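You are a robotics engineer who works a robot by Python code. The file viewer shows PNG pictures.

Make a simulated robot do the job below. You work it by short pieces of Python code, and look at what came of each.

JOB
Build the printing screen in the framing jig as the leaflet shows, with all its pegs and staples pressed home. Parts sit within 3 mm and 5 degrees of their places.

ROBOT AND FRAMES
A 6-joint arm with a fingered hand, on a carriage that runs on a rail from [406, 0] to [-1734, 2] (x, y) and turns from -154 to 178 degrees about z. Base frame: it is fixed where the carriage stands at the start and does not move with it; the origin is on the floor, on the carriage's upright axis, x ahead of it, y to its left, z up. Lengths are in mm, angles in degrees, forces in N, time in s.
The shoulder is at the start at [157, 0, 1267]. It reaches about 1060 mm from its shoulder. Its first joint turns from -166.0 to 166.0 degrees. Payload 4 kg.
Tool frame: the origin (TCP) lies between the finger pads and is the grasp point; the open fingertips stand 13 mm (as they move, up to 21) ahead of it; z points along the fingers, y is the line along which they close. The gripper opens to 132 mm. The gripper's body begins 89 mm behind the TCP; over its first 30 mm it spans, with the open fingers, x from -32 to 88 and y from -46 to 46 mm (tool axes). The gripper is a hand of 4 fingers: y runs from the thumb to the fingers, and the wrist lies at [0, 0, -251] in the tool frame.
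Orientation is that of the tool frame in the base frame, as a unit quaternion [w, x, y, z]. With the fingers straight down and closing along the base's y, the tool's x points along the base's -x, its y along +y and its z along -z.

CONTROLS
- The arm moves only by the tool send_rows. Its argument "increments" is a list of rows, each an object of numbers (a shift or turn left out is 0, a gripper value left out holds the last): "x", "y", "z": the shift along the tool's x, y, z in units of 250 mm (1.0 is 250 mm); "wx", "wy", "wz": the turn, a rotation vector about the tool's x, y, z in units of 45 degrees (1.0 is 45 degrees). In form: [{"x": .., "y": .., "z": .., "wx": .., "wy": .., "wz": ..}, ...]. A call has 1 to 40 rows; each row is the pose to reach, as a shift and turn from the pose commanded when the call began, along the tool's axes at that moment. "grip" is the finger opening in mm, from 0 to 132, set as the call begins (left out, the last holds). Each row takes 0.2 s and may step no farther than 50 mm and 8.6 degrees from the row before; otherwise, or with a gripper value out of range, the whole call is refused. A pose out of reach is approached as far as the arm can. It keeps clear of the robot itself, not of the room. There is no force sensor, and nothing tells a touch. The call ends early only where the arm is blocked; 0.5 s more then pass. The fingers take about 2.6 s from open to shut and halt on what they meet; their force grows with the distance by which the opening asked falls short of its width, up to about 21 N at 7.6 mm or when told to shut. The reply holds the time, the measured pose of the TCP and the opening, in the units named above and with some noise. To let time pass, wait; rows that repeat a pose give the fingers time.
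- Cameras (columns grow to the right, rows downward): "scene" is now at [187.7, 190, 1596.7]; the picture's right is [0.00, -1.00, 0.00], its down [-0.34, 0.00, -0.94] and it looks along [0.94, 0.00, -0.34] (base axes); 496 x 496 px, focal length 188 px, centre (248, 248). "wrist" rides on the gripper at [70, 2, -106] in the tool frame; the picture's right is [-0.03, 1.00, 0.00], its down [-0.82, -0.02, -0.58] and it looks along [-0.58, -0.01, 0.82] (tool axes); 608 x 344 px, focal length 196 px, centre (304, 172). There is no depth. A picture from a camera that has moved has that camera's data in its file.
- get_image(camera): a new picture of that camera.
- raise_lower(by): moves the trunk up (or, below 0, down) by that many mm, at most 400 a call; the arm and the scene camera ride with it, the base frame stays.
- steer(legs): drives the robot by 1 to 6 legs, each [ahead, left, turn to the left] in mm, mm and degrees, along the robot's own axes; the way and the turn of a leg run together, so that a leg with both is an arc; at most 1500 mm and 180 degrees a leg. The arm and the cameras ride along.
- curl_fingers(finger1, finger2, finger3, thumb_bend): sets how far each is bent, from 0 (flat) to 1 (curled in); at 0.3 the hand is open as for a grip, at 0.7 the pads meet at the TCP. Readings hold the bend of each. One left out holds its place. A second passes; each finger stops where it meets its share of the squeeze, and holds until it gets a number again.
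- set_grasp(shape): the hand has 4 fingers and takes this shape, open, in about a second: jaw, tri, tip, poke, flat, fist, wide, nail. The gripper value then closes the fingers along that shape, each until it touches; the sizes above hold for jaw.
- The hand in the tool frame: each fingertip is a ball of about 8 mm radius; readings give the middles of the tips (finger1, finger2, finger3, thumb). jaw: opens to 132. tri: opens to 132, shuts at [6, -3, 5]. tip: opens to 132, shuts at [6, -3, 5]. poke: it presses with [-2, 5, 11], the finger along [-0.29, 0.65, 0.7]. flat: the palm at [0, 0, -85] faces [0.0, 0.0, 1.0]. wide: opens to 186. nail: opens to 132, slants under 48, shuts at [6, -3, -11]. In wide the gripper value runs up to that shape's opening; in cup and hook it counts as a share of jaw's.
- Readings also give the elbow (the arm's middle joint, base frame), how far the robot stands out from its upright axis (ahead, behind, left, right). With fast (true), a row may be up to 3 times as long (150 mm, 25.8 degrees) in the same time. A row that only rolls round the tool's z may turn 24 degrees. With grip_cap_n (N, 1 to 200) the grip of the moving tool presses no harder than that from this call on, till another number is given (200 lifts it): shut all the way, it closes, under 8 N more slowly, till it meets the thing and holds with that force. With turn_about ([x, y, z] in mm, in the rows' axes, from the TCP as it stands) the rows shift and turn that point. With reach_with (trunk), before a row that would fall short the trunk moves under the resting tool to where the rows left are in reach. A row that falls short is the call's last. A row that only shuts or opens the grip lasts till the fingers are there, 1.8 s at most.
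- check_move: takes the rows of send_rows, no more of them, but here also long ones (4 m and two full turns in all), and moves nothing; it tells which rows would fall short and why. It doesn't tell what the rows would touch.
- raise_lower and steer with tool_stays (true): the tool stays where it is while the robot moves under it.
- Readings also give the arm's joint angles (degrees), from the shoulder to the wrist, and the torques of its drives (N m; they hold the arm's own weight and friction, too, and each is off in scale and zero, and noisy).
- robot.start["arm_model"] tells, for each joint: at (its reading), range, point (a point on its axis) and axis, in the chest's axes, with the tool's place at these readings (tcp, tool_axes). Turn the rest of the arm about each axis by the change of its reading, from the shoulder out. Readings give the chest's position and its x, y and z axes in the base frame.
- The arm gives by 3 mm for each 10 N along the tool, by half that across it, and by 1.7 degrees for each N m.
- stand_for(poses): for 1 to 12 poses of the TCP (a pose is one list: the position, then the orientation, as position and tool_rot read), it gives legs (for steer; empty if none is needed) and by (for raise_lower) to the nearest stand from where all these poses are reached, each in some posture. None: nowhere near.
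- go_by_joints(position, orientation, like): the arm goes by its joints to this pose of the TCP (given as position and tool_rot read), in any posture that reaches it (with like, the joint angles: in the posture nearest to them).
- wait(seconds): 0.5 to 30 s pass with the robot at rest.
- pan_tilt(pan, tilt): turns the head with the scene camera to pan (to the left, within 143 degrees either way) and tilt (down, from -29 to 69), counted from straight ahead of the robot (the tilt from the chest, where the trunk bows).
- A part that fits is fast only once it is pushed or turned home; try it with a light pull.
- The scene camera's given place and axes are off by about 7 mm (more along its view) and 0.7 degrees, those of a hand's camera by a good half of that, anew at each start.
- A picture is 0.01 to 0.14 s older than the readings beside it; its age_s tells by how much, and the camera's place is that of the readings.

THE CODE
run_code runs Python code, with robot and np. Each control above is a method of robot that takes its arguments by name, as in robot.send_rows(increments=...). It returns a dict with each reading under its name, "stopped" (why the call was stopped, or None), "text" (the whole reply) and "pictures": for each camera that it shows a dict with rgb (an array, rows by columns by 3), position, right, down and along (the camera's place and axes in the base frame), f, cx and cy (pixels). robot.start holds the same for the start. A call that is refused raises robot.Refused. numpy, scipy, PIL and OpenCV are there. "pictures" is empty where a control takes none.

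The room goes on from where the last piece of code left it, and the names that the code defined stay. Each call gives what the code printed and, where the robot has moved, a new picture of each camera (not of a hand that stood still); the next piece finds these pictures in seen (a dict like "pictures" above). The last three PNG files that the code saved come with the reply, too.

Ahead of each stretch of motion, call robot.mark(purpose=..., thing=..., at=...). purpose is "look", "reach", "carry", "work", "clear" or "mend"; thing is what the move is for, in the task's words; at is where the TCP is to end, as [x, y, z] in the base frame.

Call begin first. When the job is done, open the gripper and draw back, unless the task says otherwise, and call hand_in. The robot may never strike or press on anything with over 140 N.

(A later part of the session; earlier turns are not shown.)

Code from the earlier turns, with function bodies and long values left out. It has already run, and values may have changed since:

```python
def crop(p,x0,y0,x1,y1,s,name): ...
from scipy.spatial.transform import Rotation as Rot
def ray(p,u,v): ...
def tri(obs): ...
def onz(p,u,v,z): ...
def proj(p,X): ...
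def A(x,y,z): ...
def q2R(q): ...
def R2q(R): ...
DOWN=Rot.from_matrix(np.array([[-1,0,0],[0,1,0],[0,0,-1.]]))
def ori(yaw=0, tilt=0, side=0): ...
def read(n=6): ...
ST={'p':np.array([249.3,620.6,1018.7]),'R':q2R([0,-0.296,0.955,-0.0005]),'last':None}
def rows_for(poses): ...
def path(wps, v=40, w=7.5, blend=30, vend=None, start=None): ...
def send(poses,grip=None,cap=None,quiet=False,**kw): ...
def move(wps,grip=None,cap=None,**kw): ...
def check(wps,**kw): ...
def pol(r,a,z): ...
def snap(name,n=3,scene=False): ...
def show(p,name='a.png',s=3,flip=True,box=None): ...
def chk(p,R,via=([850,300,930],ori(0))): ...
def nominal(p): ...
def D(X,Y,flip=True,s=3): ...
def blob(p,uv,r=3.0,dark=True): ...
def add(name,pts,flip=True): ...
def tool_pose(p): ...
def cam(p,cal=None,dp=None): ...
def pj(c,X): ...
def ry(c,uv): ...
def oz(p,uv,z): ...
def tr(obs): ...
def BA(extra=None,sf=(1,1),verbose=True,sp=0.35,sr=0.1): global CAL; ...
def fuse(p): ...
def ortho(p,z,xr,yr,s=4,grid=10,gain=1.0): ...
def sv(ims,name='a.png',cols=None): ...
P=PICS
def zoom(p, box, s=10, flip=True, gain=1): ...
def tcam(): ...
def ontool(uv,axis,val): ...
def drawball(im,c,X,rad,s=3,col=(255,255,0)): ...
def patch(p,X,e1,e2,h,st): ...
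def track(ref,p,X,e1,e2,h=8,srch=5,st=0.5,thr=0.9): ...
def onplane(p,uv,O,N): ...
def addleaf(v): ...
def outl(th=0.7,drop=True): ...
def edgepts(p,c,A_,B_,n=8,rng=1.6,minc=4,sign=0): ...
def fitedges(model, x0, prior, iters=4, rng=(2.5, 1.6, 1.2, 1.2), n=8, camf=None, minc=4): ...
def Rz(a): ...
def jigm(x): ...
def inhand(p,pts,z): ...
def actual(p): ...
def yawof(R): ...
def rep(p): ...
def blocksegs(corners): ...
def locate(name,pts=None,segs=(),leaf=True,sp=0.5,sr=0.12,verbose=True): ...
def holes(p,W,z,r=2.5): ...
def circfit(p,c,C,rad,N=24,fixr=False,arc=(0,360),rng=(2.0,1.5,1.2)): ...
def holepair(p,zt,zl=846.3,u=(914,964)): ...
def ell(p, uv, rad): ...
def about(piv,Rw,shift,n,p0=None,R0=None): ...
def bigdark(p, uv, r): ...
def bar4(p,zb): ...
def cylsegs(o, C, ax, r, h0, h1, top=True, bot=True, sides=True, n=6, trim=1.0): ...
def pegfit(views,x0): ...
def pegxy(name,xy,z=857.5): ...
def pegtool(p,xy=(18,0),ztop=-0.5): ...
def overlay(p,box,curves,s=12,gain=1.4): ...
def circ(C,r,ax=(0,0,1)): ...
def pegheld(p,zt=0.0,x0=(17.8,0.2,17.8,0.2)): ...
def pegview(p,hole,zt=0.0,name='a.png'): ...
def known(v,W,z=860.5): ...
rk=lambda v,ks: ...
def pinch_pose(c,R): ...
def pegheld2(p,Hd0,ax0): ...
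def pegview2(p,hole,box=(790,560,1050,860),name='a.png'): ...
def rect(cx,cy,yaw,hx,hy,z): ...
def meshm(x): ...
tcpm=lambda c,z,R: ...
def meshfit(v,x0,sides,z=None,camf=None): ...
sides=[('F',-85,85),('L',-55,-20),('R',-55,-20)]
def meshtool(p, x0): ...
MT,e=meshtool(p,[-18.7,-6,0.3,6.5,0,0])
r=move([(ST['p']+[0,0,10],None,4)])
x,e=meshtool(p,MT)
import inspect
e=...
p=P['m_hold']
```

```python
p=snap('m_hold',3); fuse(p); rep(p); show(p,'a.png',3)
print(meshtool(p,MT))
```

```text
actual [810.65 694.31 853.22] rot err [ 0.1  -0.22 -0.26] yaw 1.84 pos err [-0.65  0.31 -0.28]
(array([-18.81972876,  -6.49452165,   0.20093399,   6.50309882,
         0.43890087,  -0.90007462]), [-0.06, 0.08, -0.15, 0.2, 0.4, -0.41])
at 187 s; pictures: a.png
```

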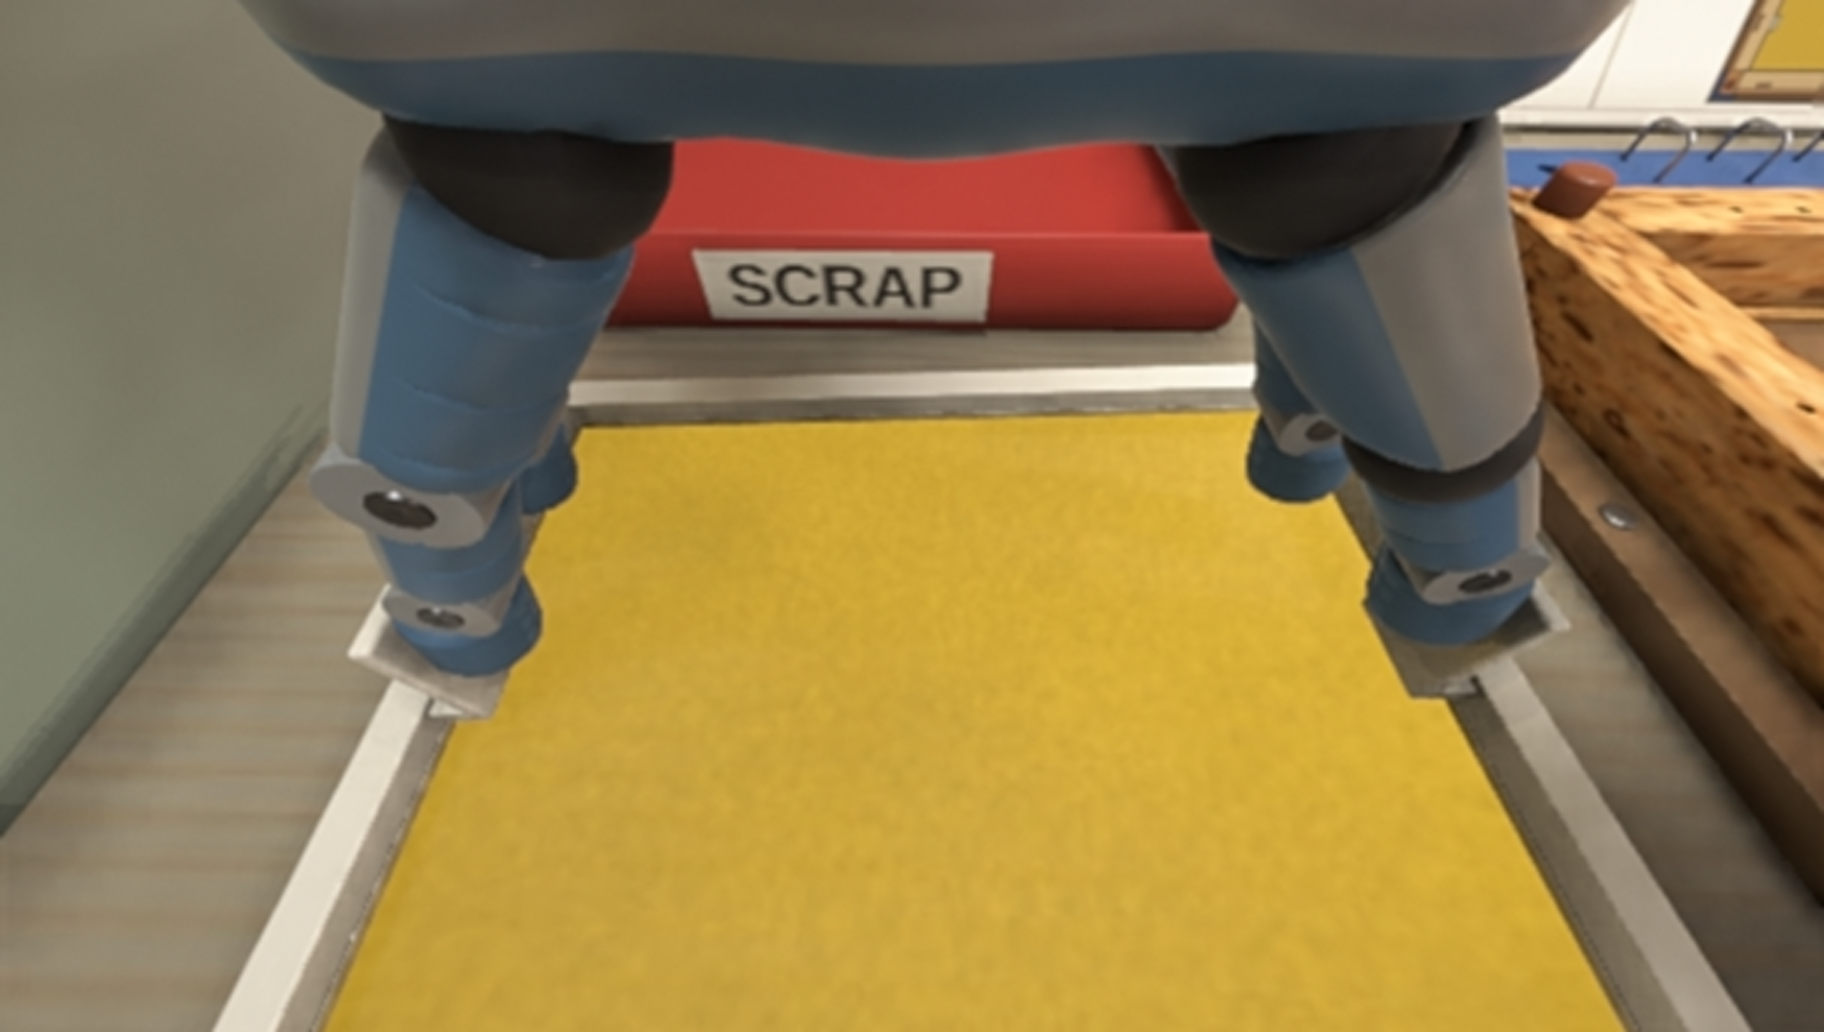

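```python
robot.mark(purpose='carry',thing='mesh',at=[855.3,351.2,858])
r=move([((813,690,915),ori(2.0),10),((855.3,351.2,915),ori(-0.2),22),((855.3,351.2,892),None,8)])
print(r['fingertips'],r['bend'])
p=snap('m_over',3); fuse(p); rep(p); show(p,'a.png',3)
print(meshtool(p,MT))
```

```text
t 192.6 cmd [855.3 351.2 892. ] err [ 0.  -0.9 -0.5] rot err [ 0.    0.   -0.03] w 165.1 stopped None
[[17.7, 84.1, -0.1], [-17.9, 86.7, -2.7], [-18.1, -86.2, -3.6], [19.9, -96.0, -8.3]] [0.21, 0.18, 0.18, 0.14]
actual [855.19 350.04 891.73] rot err [ 0.06 -0.02 -0.05] yaw -0.25 pos err [-0.11 -1.16 -0.27]
(array([-18.90164486,  -6.39345809,   0.05507393,   6.44743421,
         0.28893701,  -0.97421557]), [-0.05, 0.07, -0.05, 0.06, 0.15, -0.2])
at 193 s; pictures: scene, wrist, a.png
```

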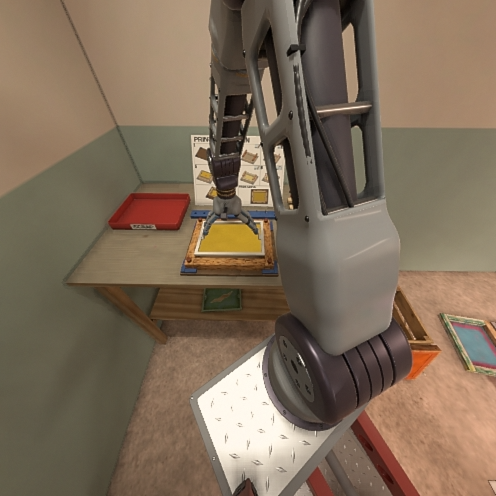

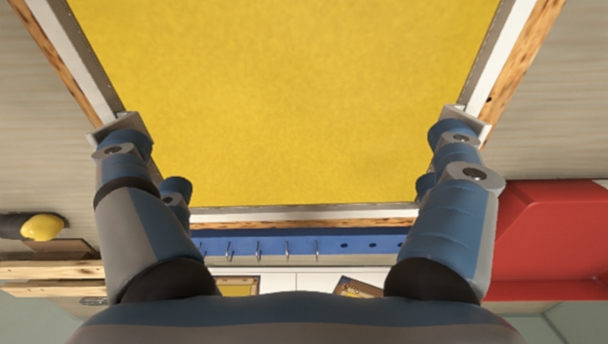

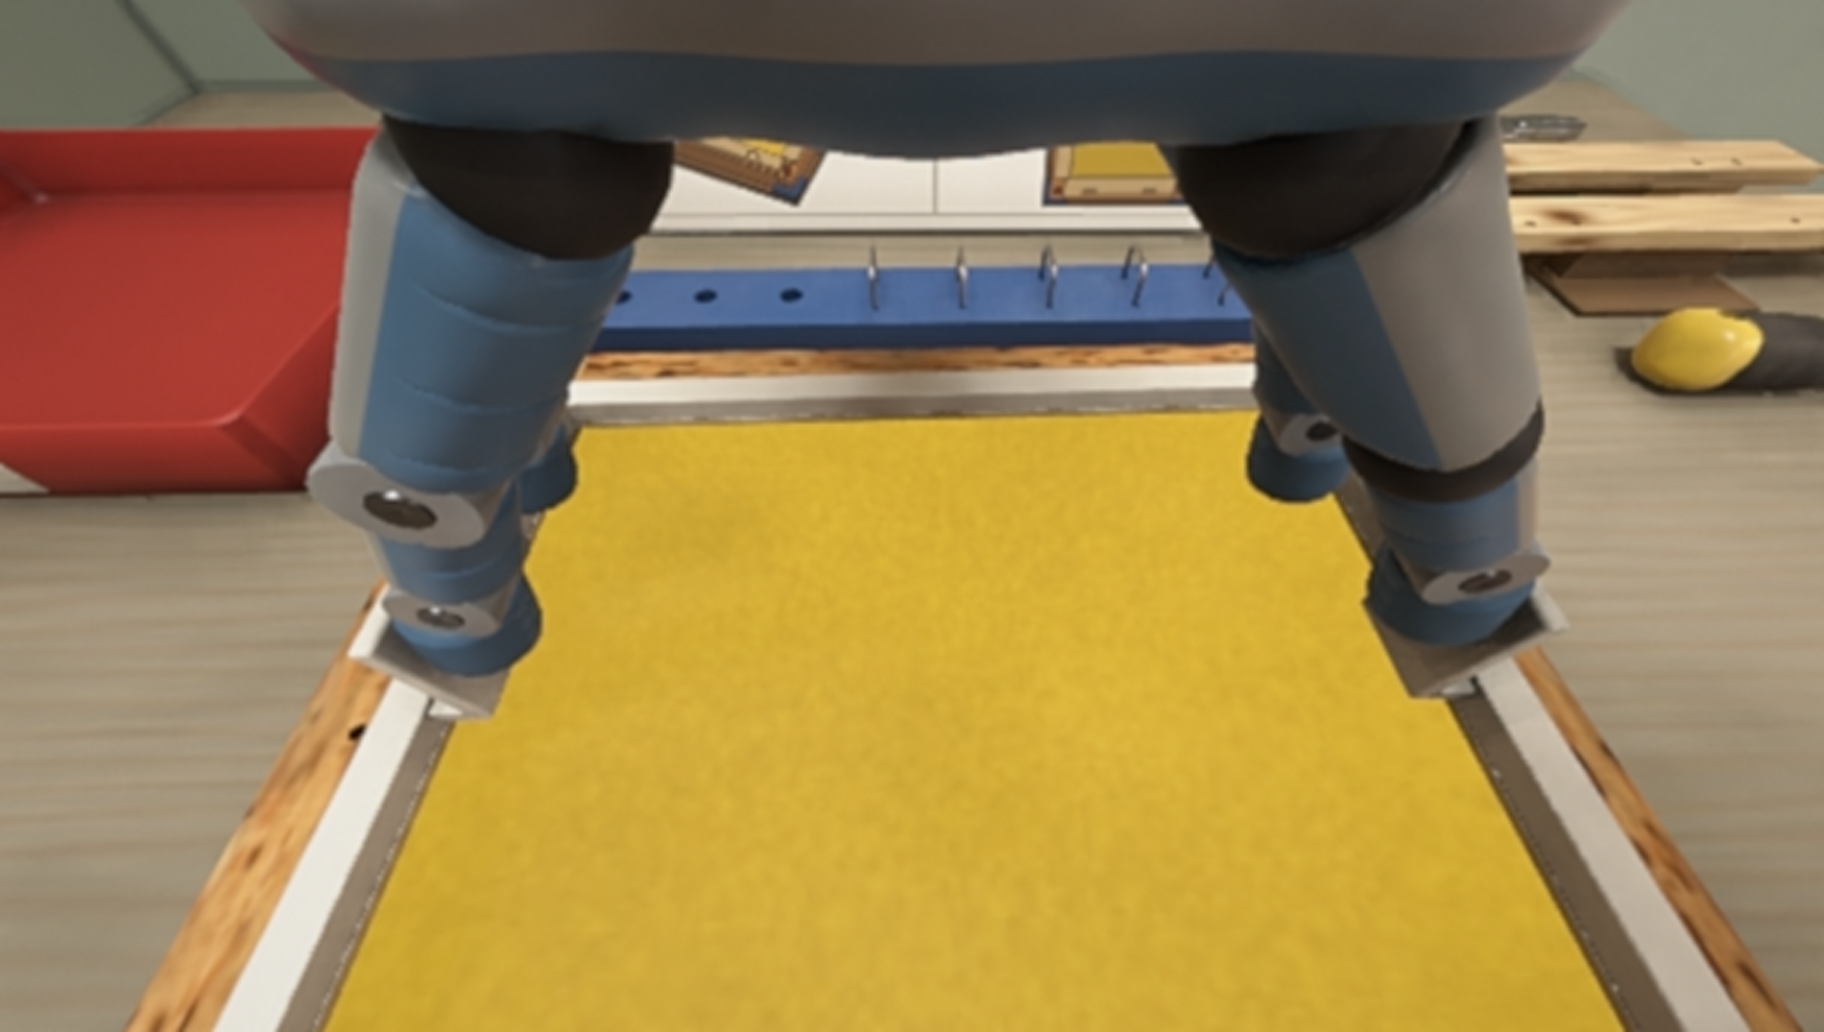

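```python
def framefit(v,x0,sd,z=860.5):
    def m(x):
        T=rect(x[0],x[1],x[2],0,0,z);out=[]
        for s,a,b in sd:
            if s in 'NF': sg=1 if s=='F' else -1;out.append((v,T(sg*(120+x[3]),a),T(sg*(120+x[3]),b)))
            else: sg=1 if s=='L' else -1;out.append((v,T(a,sg*(150+x[3])),T(b,sg*(150+x[3]))))
        return out
    x,e=fitedges(m,x0,[3,3,1,1]);return x.round(2),e
print(framefit('m_over',[836.5,344.7,0,0],[('F',-80,80),('L',-55,-5),('R',-55,-5)]))
t,R=actual(p);mt,_=meshtool(p,MT)
c=t+R.apply(DOWN.inv().apply([mt[0],mt[1],mt[3]-19]));print('mesh centre',c,'yaw',yawof(R)+mt[2])
print(meshfit('m_over',[c[0],c[1],0,c[2]],sides))
print(holes(p,[(825.5,479)],860.5))
sv([ortho(p,860.5,(760,1000),(160,530),4,10)],'a.png',1)
```

```text
(array([ 8.3864e+02,  3.4376e+02, -1.3000e-01,  6.0000e-01]), [(8, -0.04), (7, 0.07), (7, 0.11)])
mesh centre [836.26552938 343.7463599  879.16002702] yaw -0.19964085464826298
(array([8.3536e+02, 3.4223e+02, 5.3000e-01, 8.7952e+02]), [-0.15, 0.09, -0.32, 0.28, -0.06, 0.1])
[[825.97115702 479.61894394 860.5       ]]
at 193 s; pictures: a.png
```

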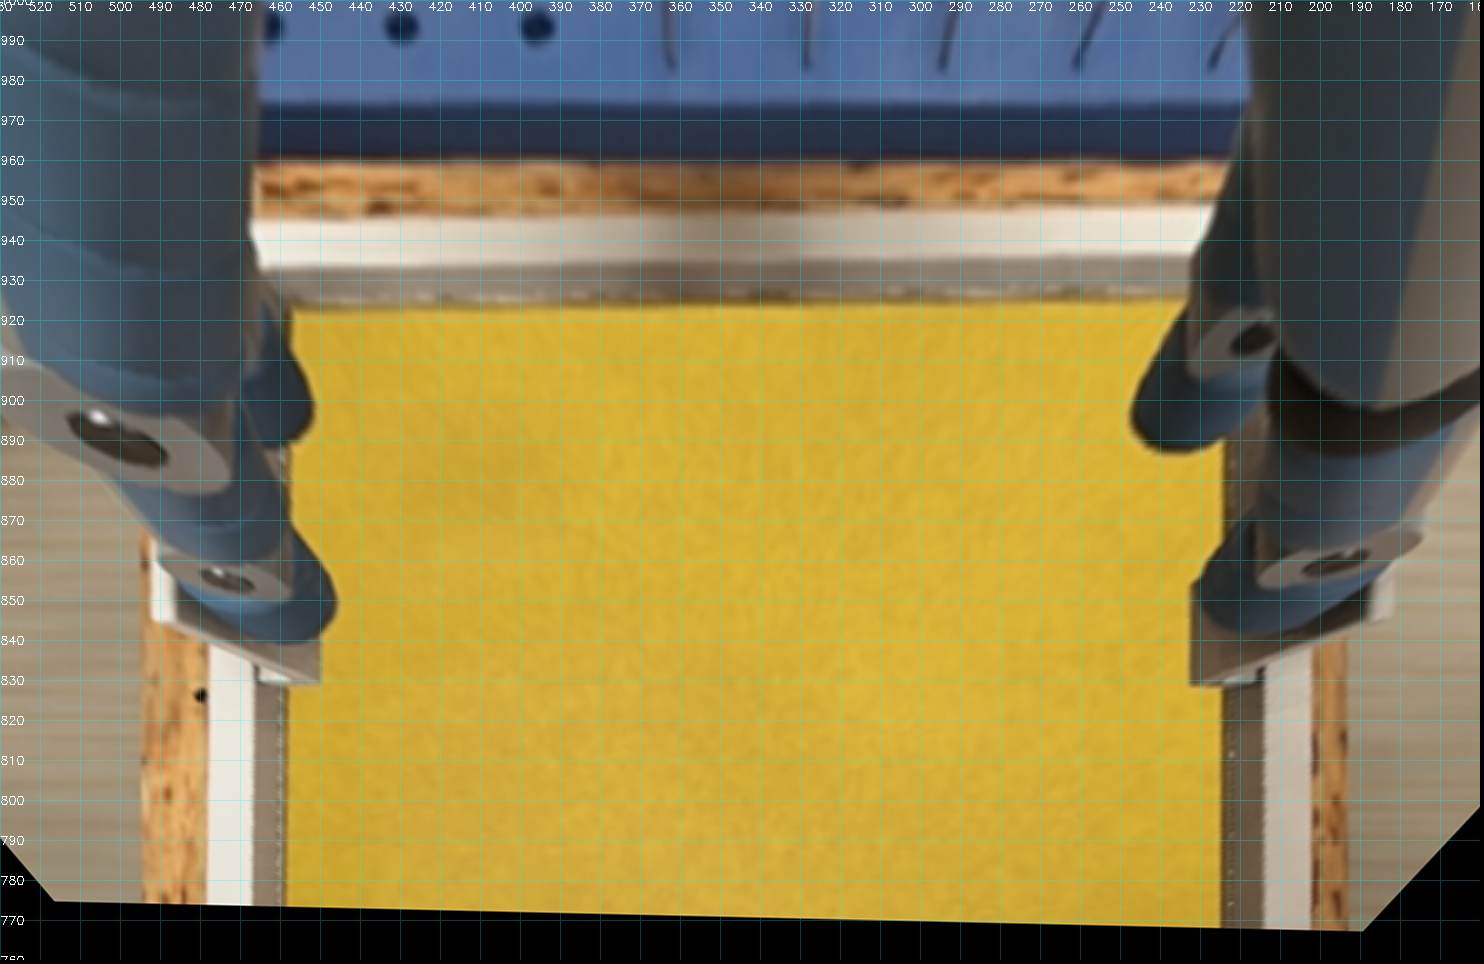

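```python
r=move([((855.7,351.2,876),None,3)])
print(r['fingertips'],r['bend'])
p=snap('m_in',3); fuse(p); rep(p); show(p,'a.png',3)
print(meshtool(p,MT))
```

```text
t 194.2 cmd [855.7 351.2 876. ] err [-0.9 -0.4  0. ] rot err [ 0.    0.   -0.03] w 165.1 stopped None
[[17.7, 84.1, -0.1], [-17.9, 86.7, -2.7], [-18.1, -86.2, -3.6], [19.9, -96.0, -8.3]] [0.21, 0.18, 0.18, 0.14]
actual [855.36 349.79 876.36] rot err [ 0.02 -0.01  0.04] yaw -0.16 pos err [-0.34 -1.41  0.36]
(array([-18.96506701,  -7.04390144,   0.38666096,   6.51604685,
        -0.89101383,  -0.62460395]), [-0.0, 0.15, 0.01, -0.05, 0.15, -0.15])
at 194 s; pictures: scene, wrist, a.png
```

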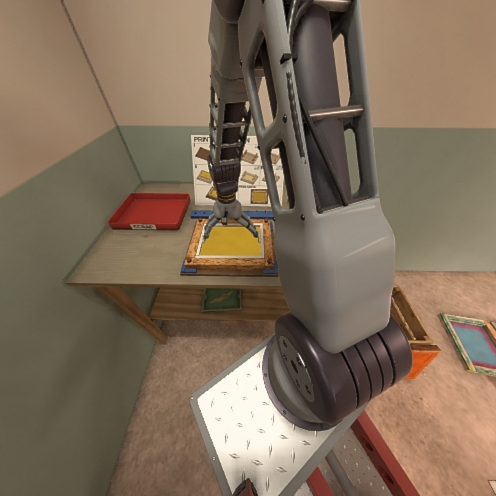

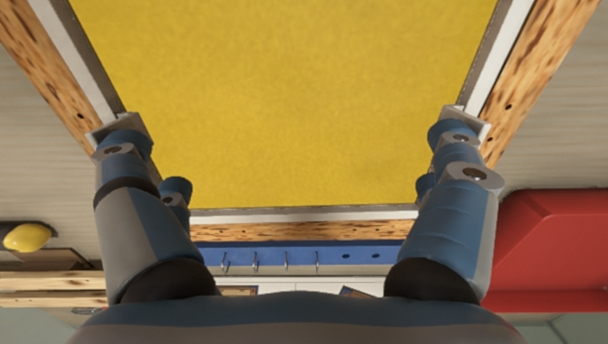

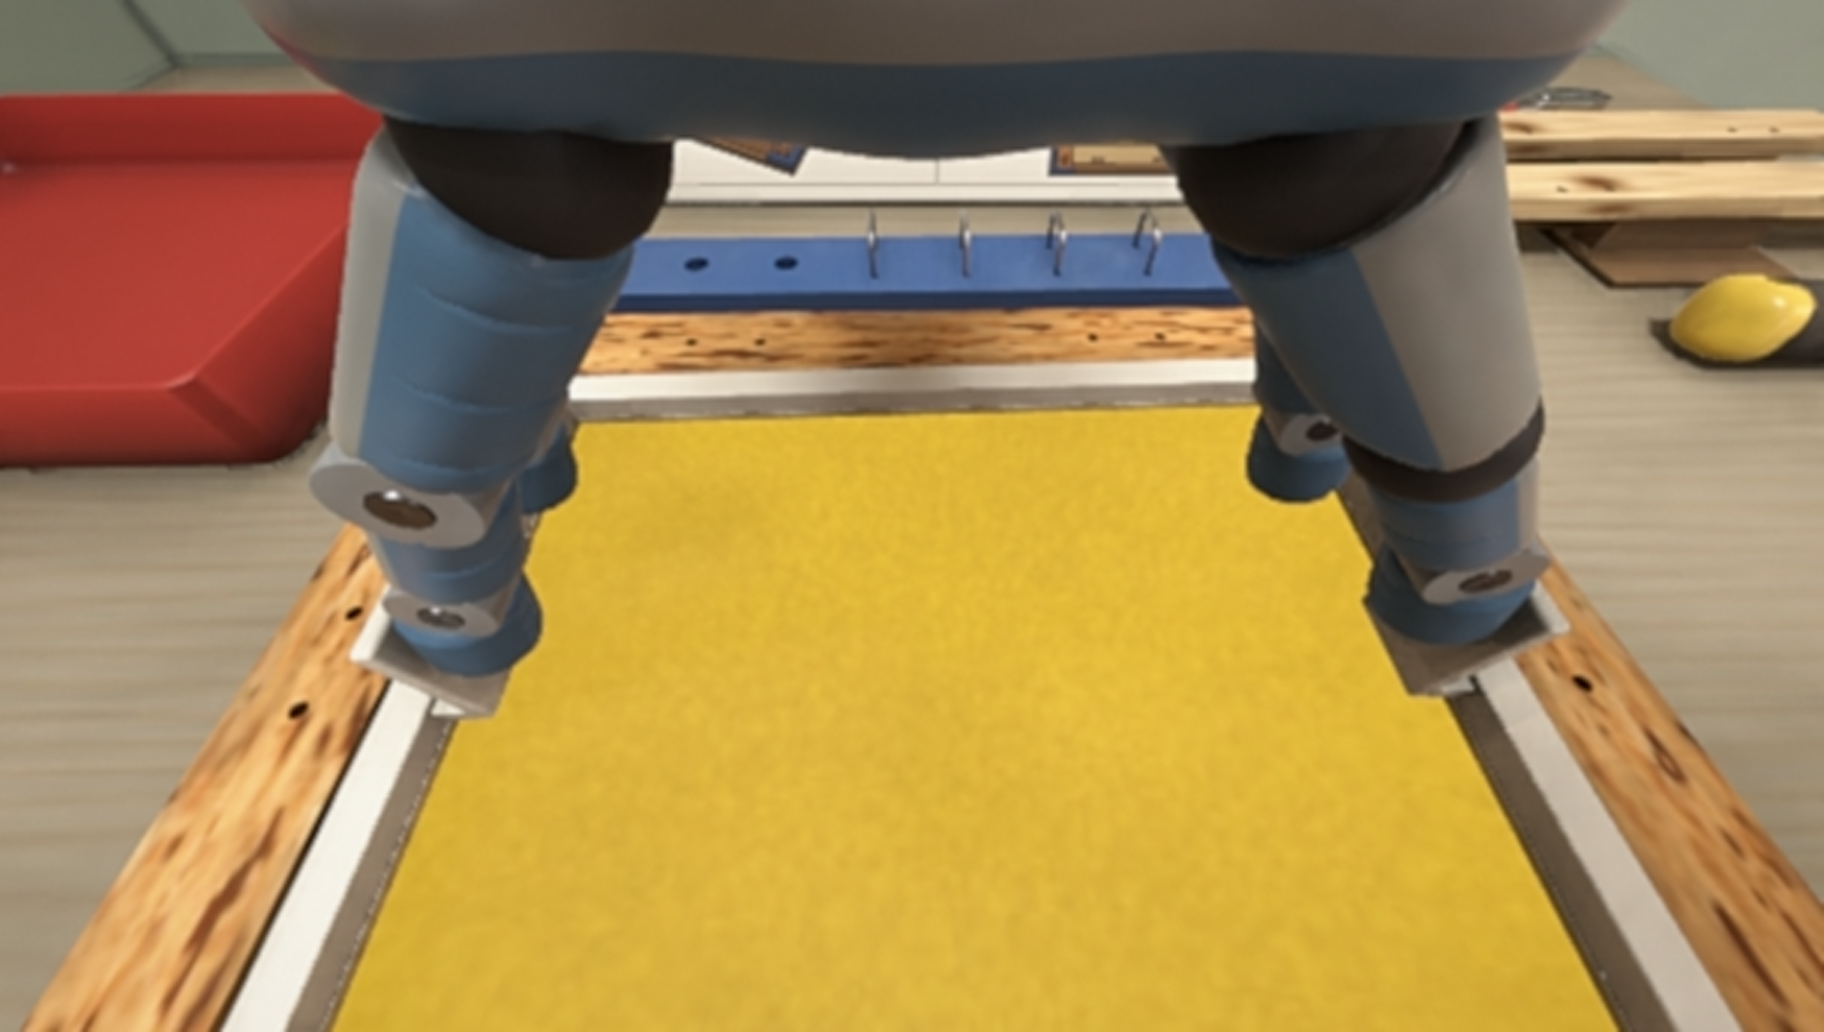

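```python
W=[(942,268.5),(942,290.6),(942,398.5),(942,420.6),(825.5,479),(847.5,479),(825.5,209.6)]
print(holes(p,W,860.5).round(2))
print(framefit('m_in',[836.5,344.7,0,0],[('F',-80,80),('L',-55,-5),('R',-55,-5)]))
t,R=actual(p);mt,_=meshtool(p,MT)
Rr=Rot.from_euler('zyx',[mt[2],mt[4],mt[5]],degrees=True)
T=lambda a,b,c=0:t+R.apply(DOWN.inv().apply(Rr.apply([a,b,-19+c])+[mt[0],mt[1],mt[3]]))
for a in(89.3,-89.3):
    for b in (119.26,-119.26): print(T(a,b).round(1))
sv([zoom(p,(560,280,1270,450),7),zoom(P['m_over'],(560,280,1270,450),7),zoom(p,(100,660,520,1030),5),zoom(p,(1400,660,1820,1030),5)],'a.png',1)
```

```text
[[942.63 267.41 860.5 ]
 [944.95 288.96 860.5 ]
 [940.66 399.07 860.5 ]
 [945.17 421.05 860.5 ]
 [826.23 479.85 860.5 ]
 [848.67 480.03 860.5 ]
 [826.31 206.53 860.5 ]]
(array([ 8.4056e+02,  3.4480e+02, -2.4000e-01, -5.0000e-02]), [(7, 0.0), (7, 0.04), (6, -0.03)])
[925.5 462.2 864. ]
[926.4 223.7 866.5]
[746.9 461.5 861.2]
[747.9 223.  863.7]
at 194 s; pictures: none, as the robot has not moved
```

View a.png

```text
The path a.png is not an absolute path, it should start with `/`. Maybe you meant /a.png?
```

```python
import os;print(os.getcwd())
sv([zoom(p,(560,280,1270,450),7),zoom(P['m_over'],(560,280,1270,450),7)],'b.png',1)
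sv([zoom(p,(100,660,520,1030),6),zoom(p,(1400,660,1820,1030),6)],'c.png',2)
```

```text
/workdir/runs/start0
at 194 s; pictures: b.png, c.png
```

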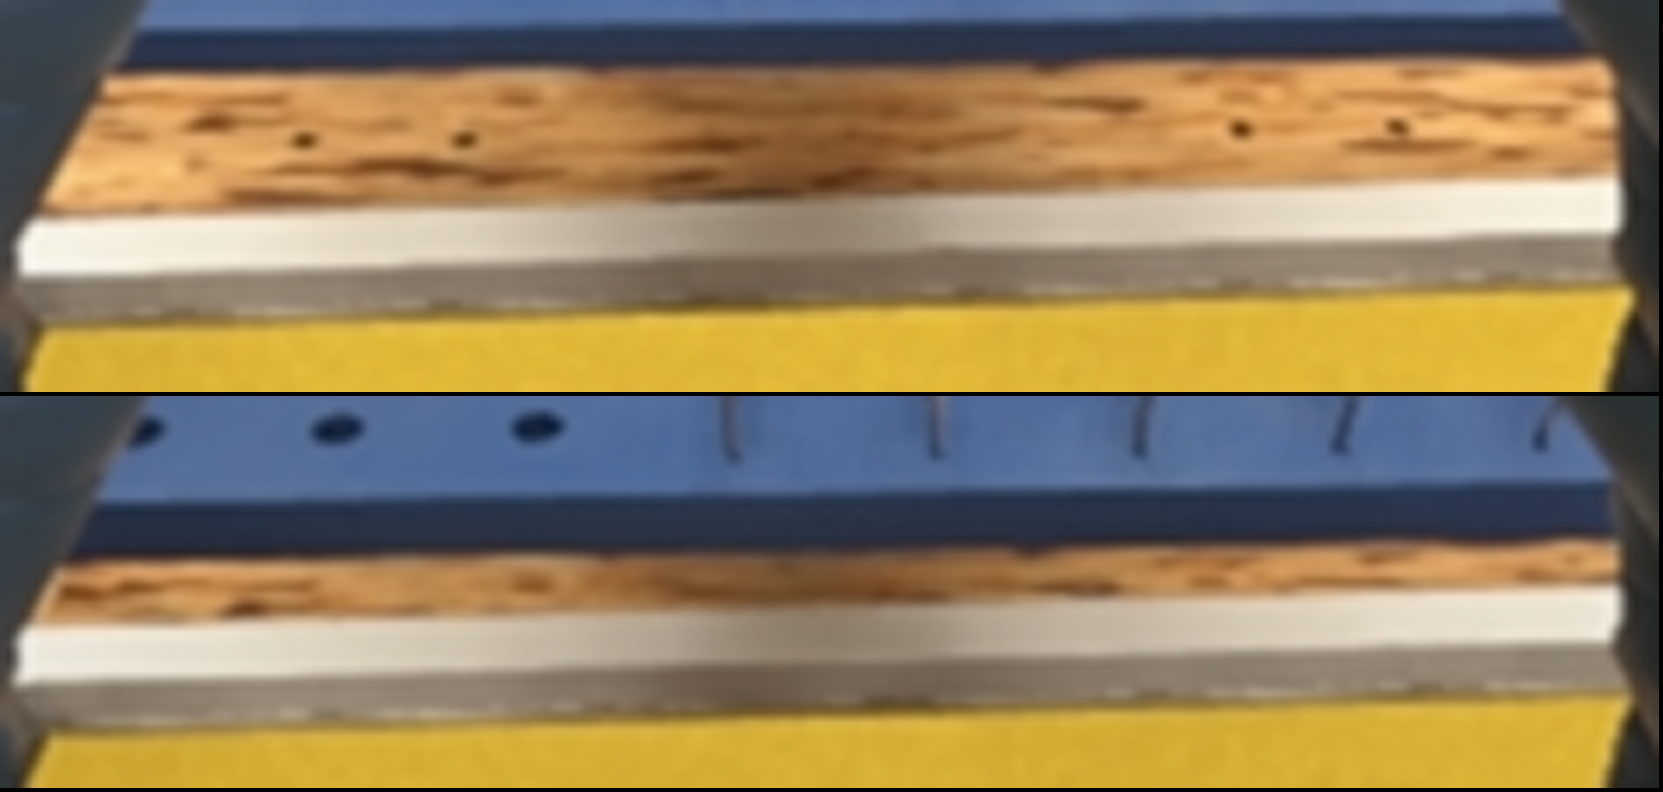

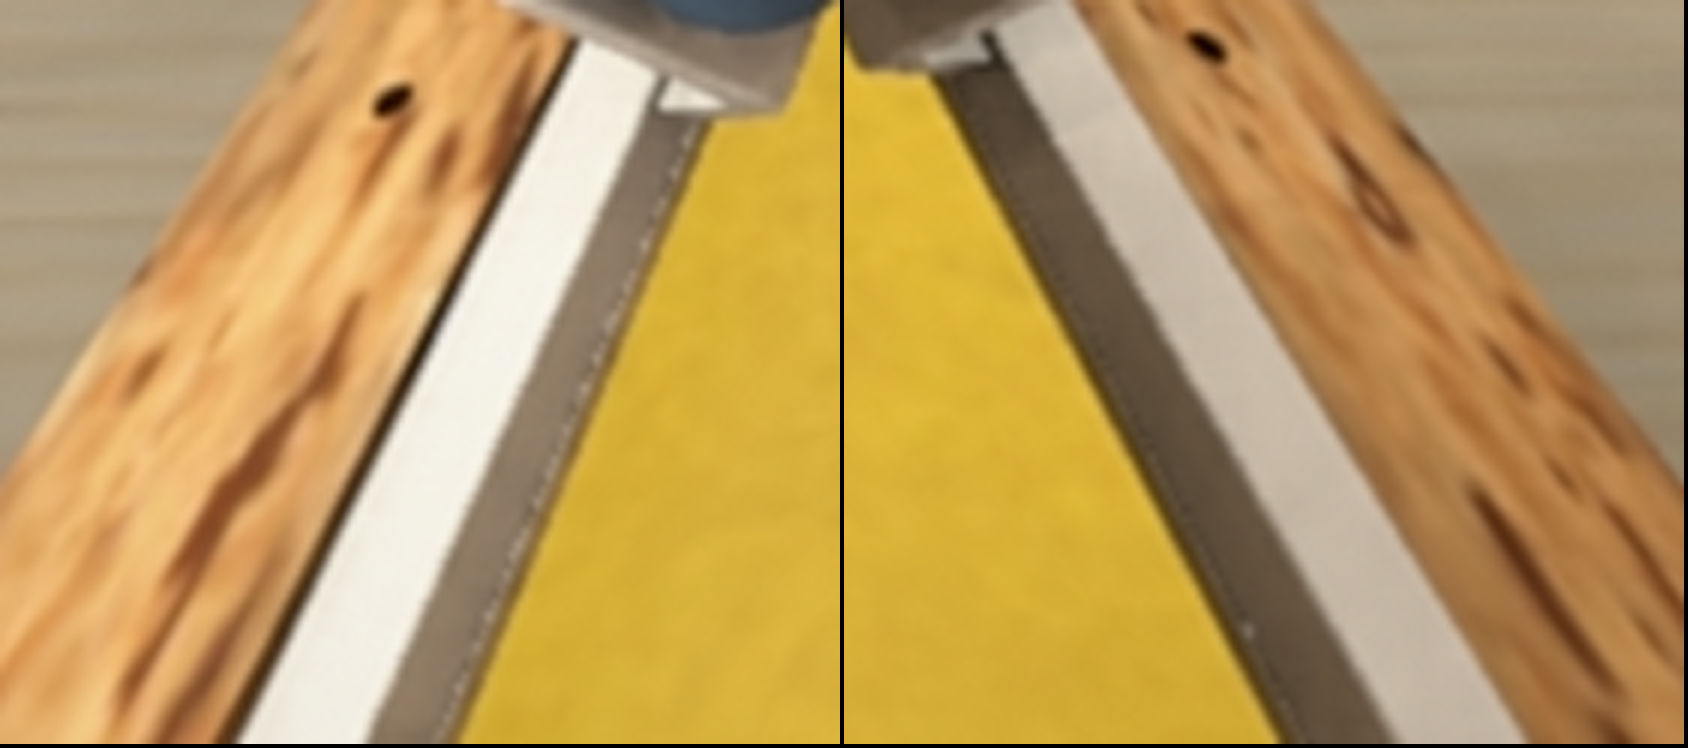

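```python
r=move([((855.4,351.8,859),None,3)])
print(r['fingertips'],r['bend'])
p=snap('m_dn',3); fuse(p); rep(p); show(p,'a.png',3)
t,R=actual(p);mt,e=meshtool(p,MT);print(mt,e)
Rr=Rot.from_euler('zyx',[mt[2],mt[4],mt[5]],degrees=True)
for a in(89.3,-89.3):
    for b in (119.26,-119.26): print(T(a,b).round(1))
```

```text
t 196.1 cmd [855.4 351.8 859. ] err [ 0.1 -1.  -1. ] rot err [ 0.    0.   -0.03] w 165.1 stopped None
[[17.7, 84.1, -0.1], [-17.9, 86.7, -2.7], [-18.1, -86.2, -3.6], [19.9, -96.0, -8.3]] [0.21, 0.18, 0.18, 0.14]
actual [855.41 350.7  858.09] rot err [0.04 0.05 0.03] yaw -0.17 pos err [ 0.01 -1.1  -0.91]
[-19.19585446  -6.34670314   0.03912972   6.48840391  -0.66533383
  -1.0710815 ] [-0.1, 0.14, 0.1, -0.11, 0.07, -0.09]
[926.  463.1 844.4]
[925.4 224.6 848.7]
[747.4 463.5 842.5]
[746.8 225.  846.8]
at 196 s; pictures: scene, wrist, a.png
```

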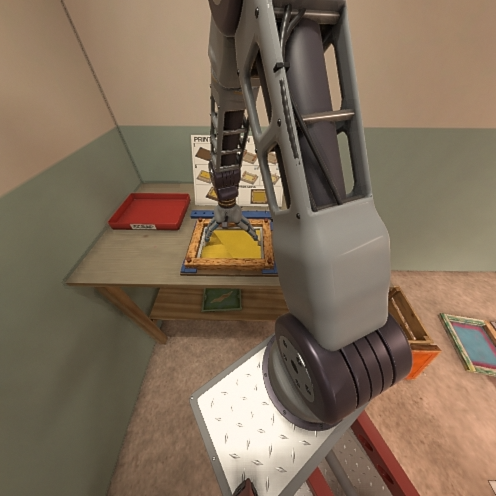

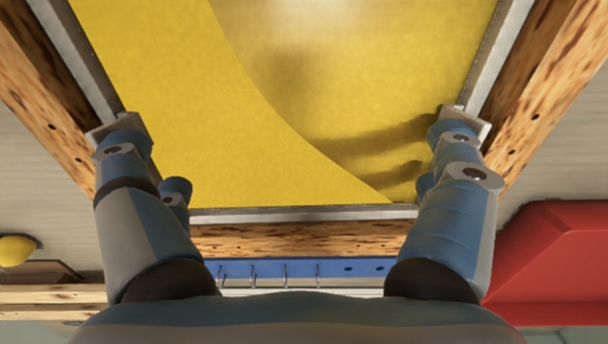

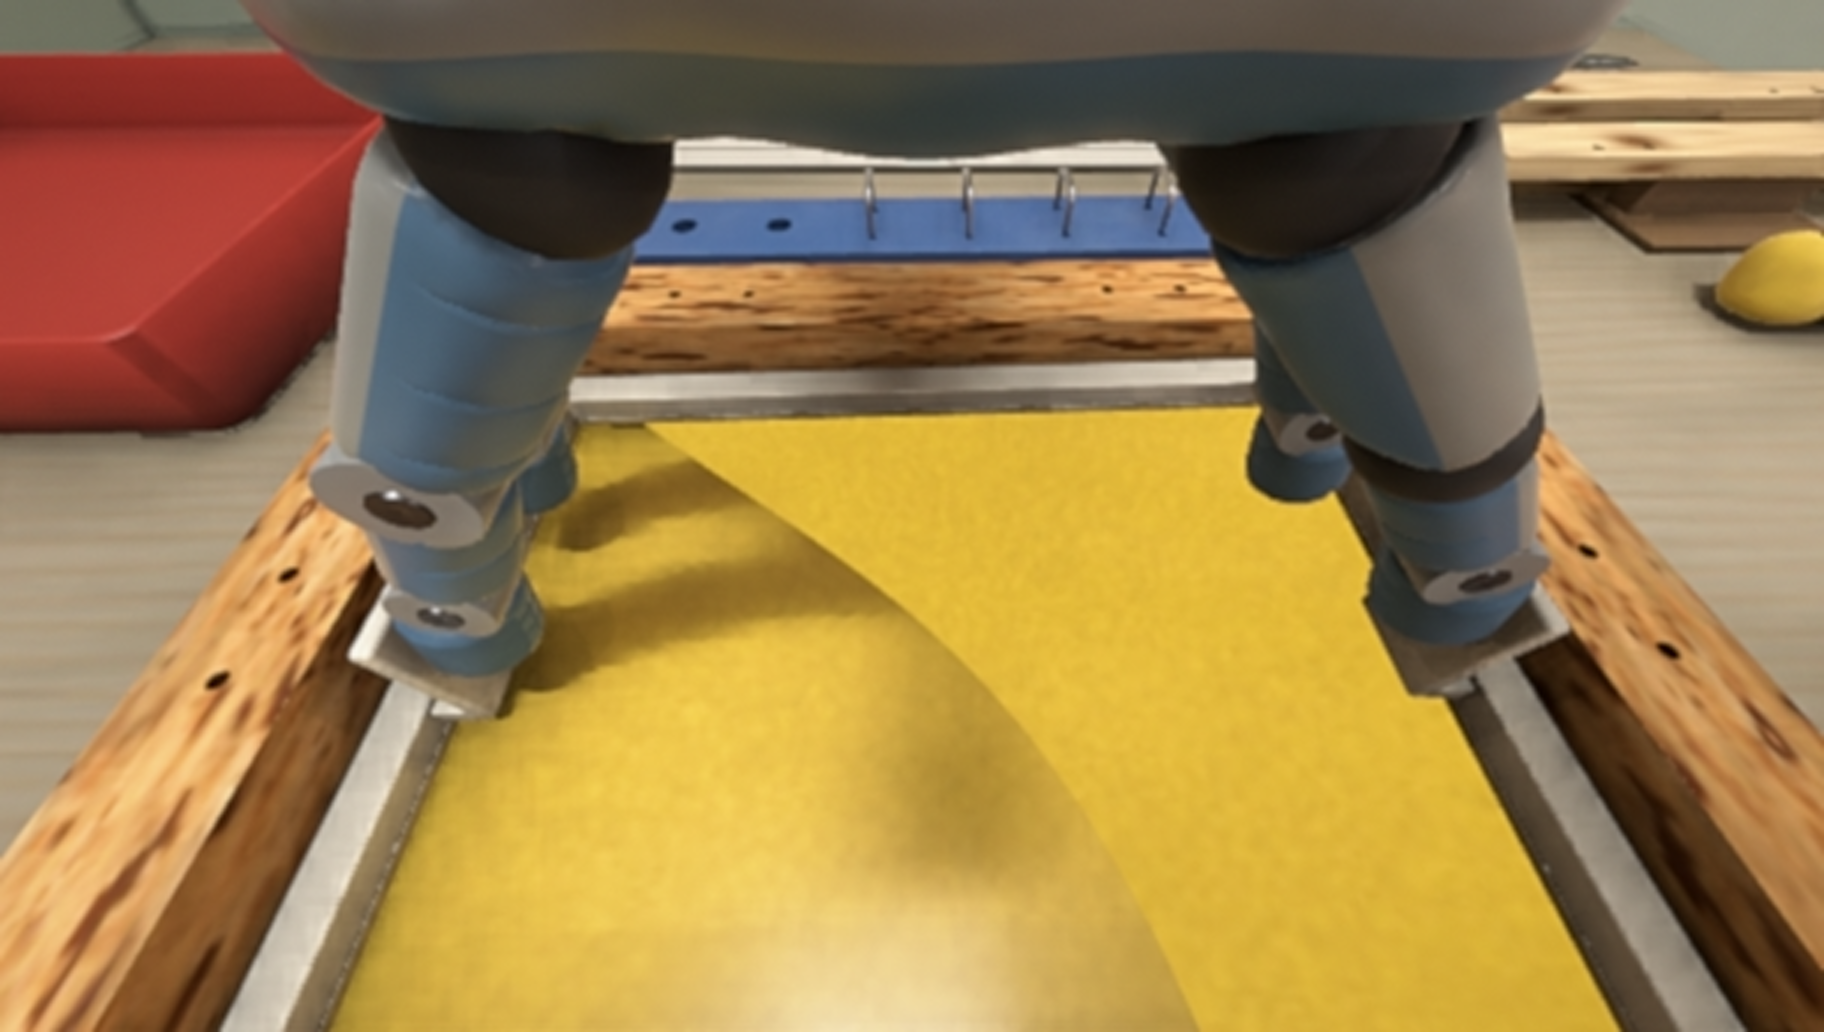

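```python
r=move([((855.4,351.8,855.8),None,1.5)])
print(r['fingertips'],r['bend'])
p=snap('m_dn2',3); fuse(p); rep(p); show(p,'a.png',3)
t,R=actual(p);mt,e=meshtool(p,MT);print(mt,e)
Rr=Rot.from_euler('zyx',[mt[2],mt[4],mt[5]],degrees=True)
for a in(89.3,-89.3):
    for b in (119.26,-119.26): print(T(a,b).round(1))
```

```text
t 197.2 cmd [855.4 351.8 855.8] err [ 0.3 -0.3 -0.2] rot err [ 0.46 -0.   -0.03] w 165.1 stopped None
[[17.7, 84.1, -0.1], [-17.9, 86.7, -2.7], [-18.1, -86.2, -3.6], [19.9, -96.0, -8.3]] [0.21, 0.18, 0.18, 0.14]
actual [855.62 351.48 856.03] rot err [0.5  0.01 0.02] yaw -0.18 pos err [ 0.22 -0.32  0.23]
[-1.89803218e+01 -6.76544091e+00  1.26321563e-01  6.55077226e+00
  1.05723967e-02 -1.08551877e+00] [-0.1, 0.21, 0.05, -0.01, 0.11, -0.14]
[926.  463.7 842.3]
[925.8 225.2 844.7]
[747.4 463.9 842.4]
[747.2 225.4 844.8]
at 197 s; pictures: scene, wrist, a.png
```

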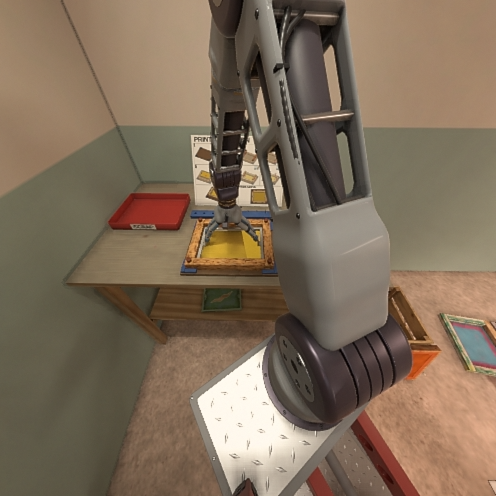

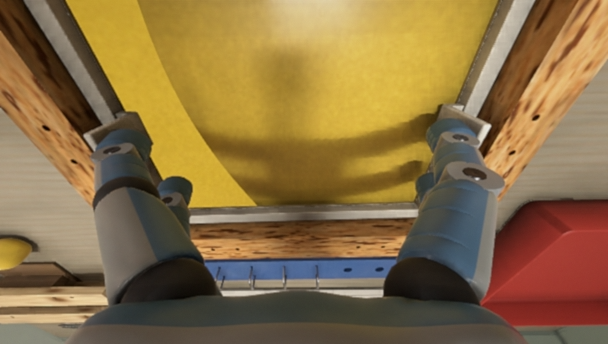

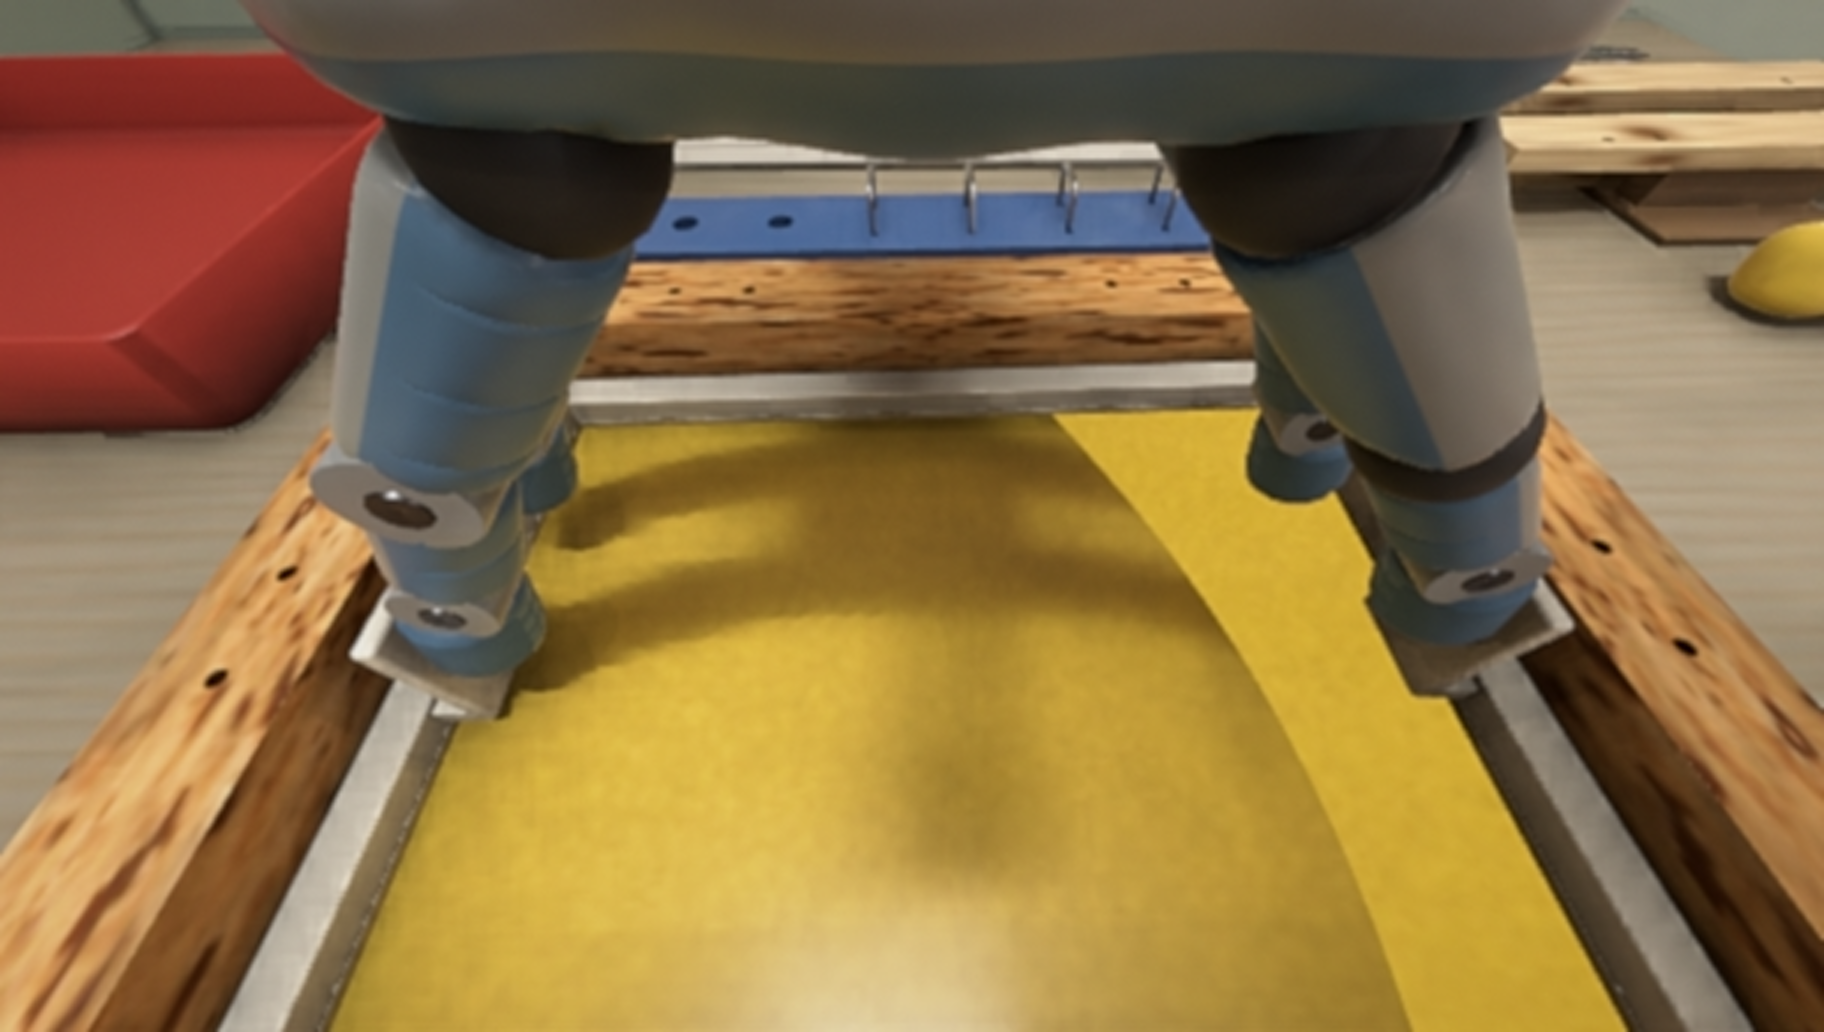

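```python
robot.mark(purpose='clear',thing='mesh',at=[850,335,960])
r=send([(ST['p'],ST['R'])],grip=130)
print(r['fingertips'],r['shape'])
r=move([((855.4,350,900),None,20),((850,335,960),ori(0),30)])
p=snap('m_done',3); fuse(p); rep(p); show(p,'a.png',3)
print(meshfit('m_done',[836.5,344.5,0,842.5],[('F',-60,60),('L',-55,-20),('R',-55,-20)]))
```

```text
t 197.9 cmd [855.4 351.8 855.8] err [-1.4 -0.9  0.2] rot err [ 0.    0.11 -0.14] w 140.8 stopped None
[[18.7, 75.1, 3.4], [-18.5, 76.0, 4.0], [-17.6, -74.6, 3.7], [19.4, -77.3, 4.1]] wide
t 199.7 cmd [850. 335. 960.] err [-1.4 -1.6  0. ] rot err [ 0.   -0.11 -0.46] w 128.5 stopped None
actual [848.74 333.63 959.74] rot err [ 0.06 -0.13 -0.41] yaw -0.41 pos err [-1.26 -1.37 -0.26]
(array([8.3668e+02, 3.4478e+02, 5.0000e-02, 8.4135e+02]), [-0.01, 0.08, 0.1, -0.1, -0.1, 0.1])
at 200 s; pictures: scene, wrist, a.png
```

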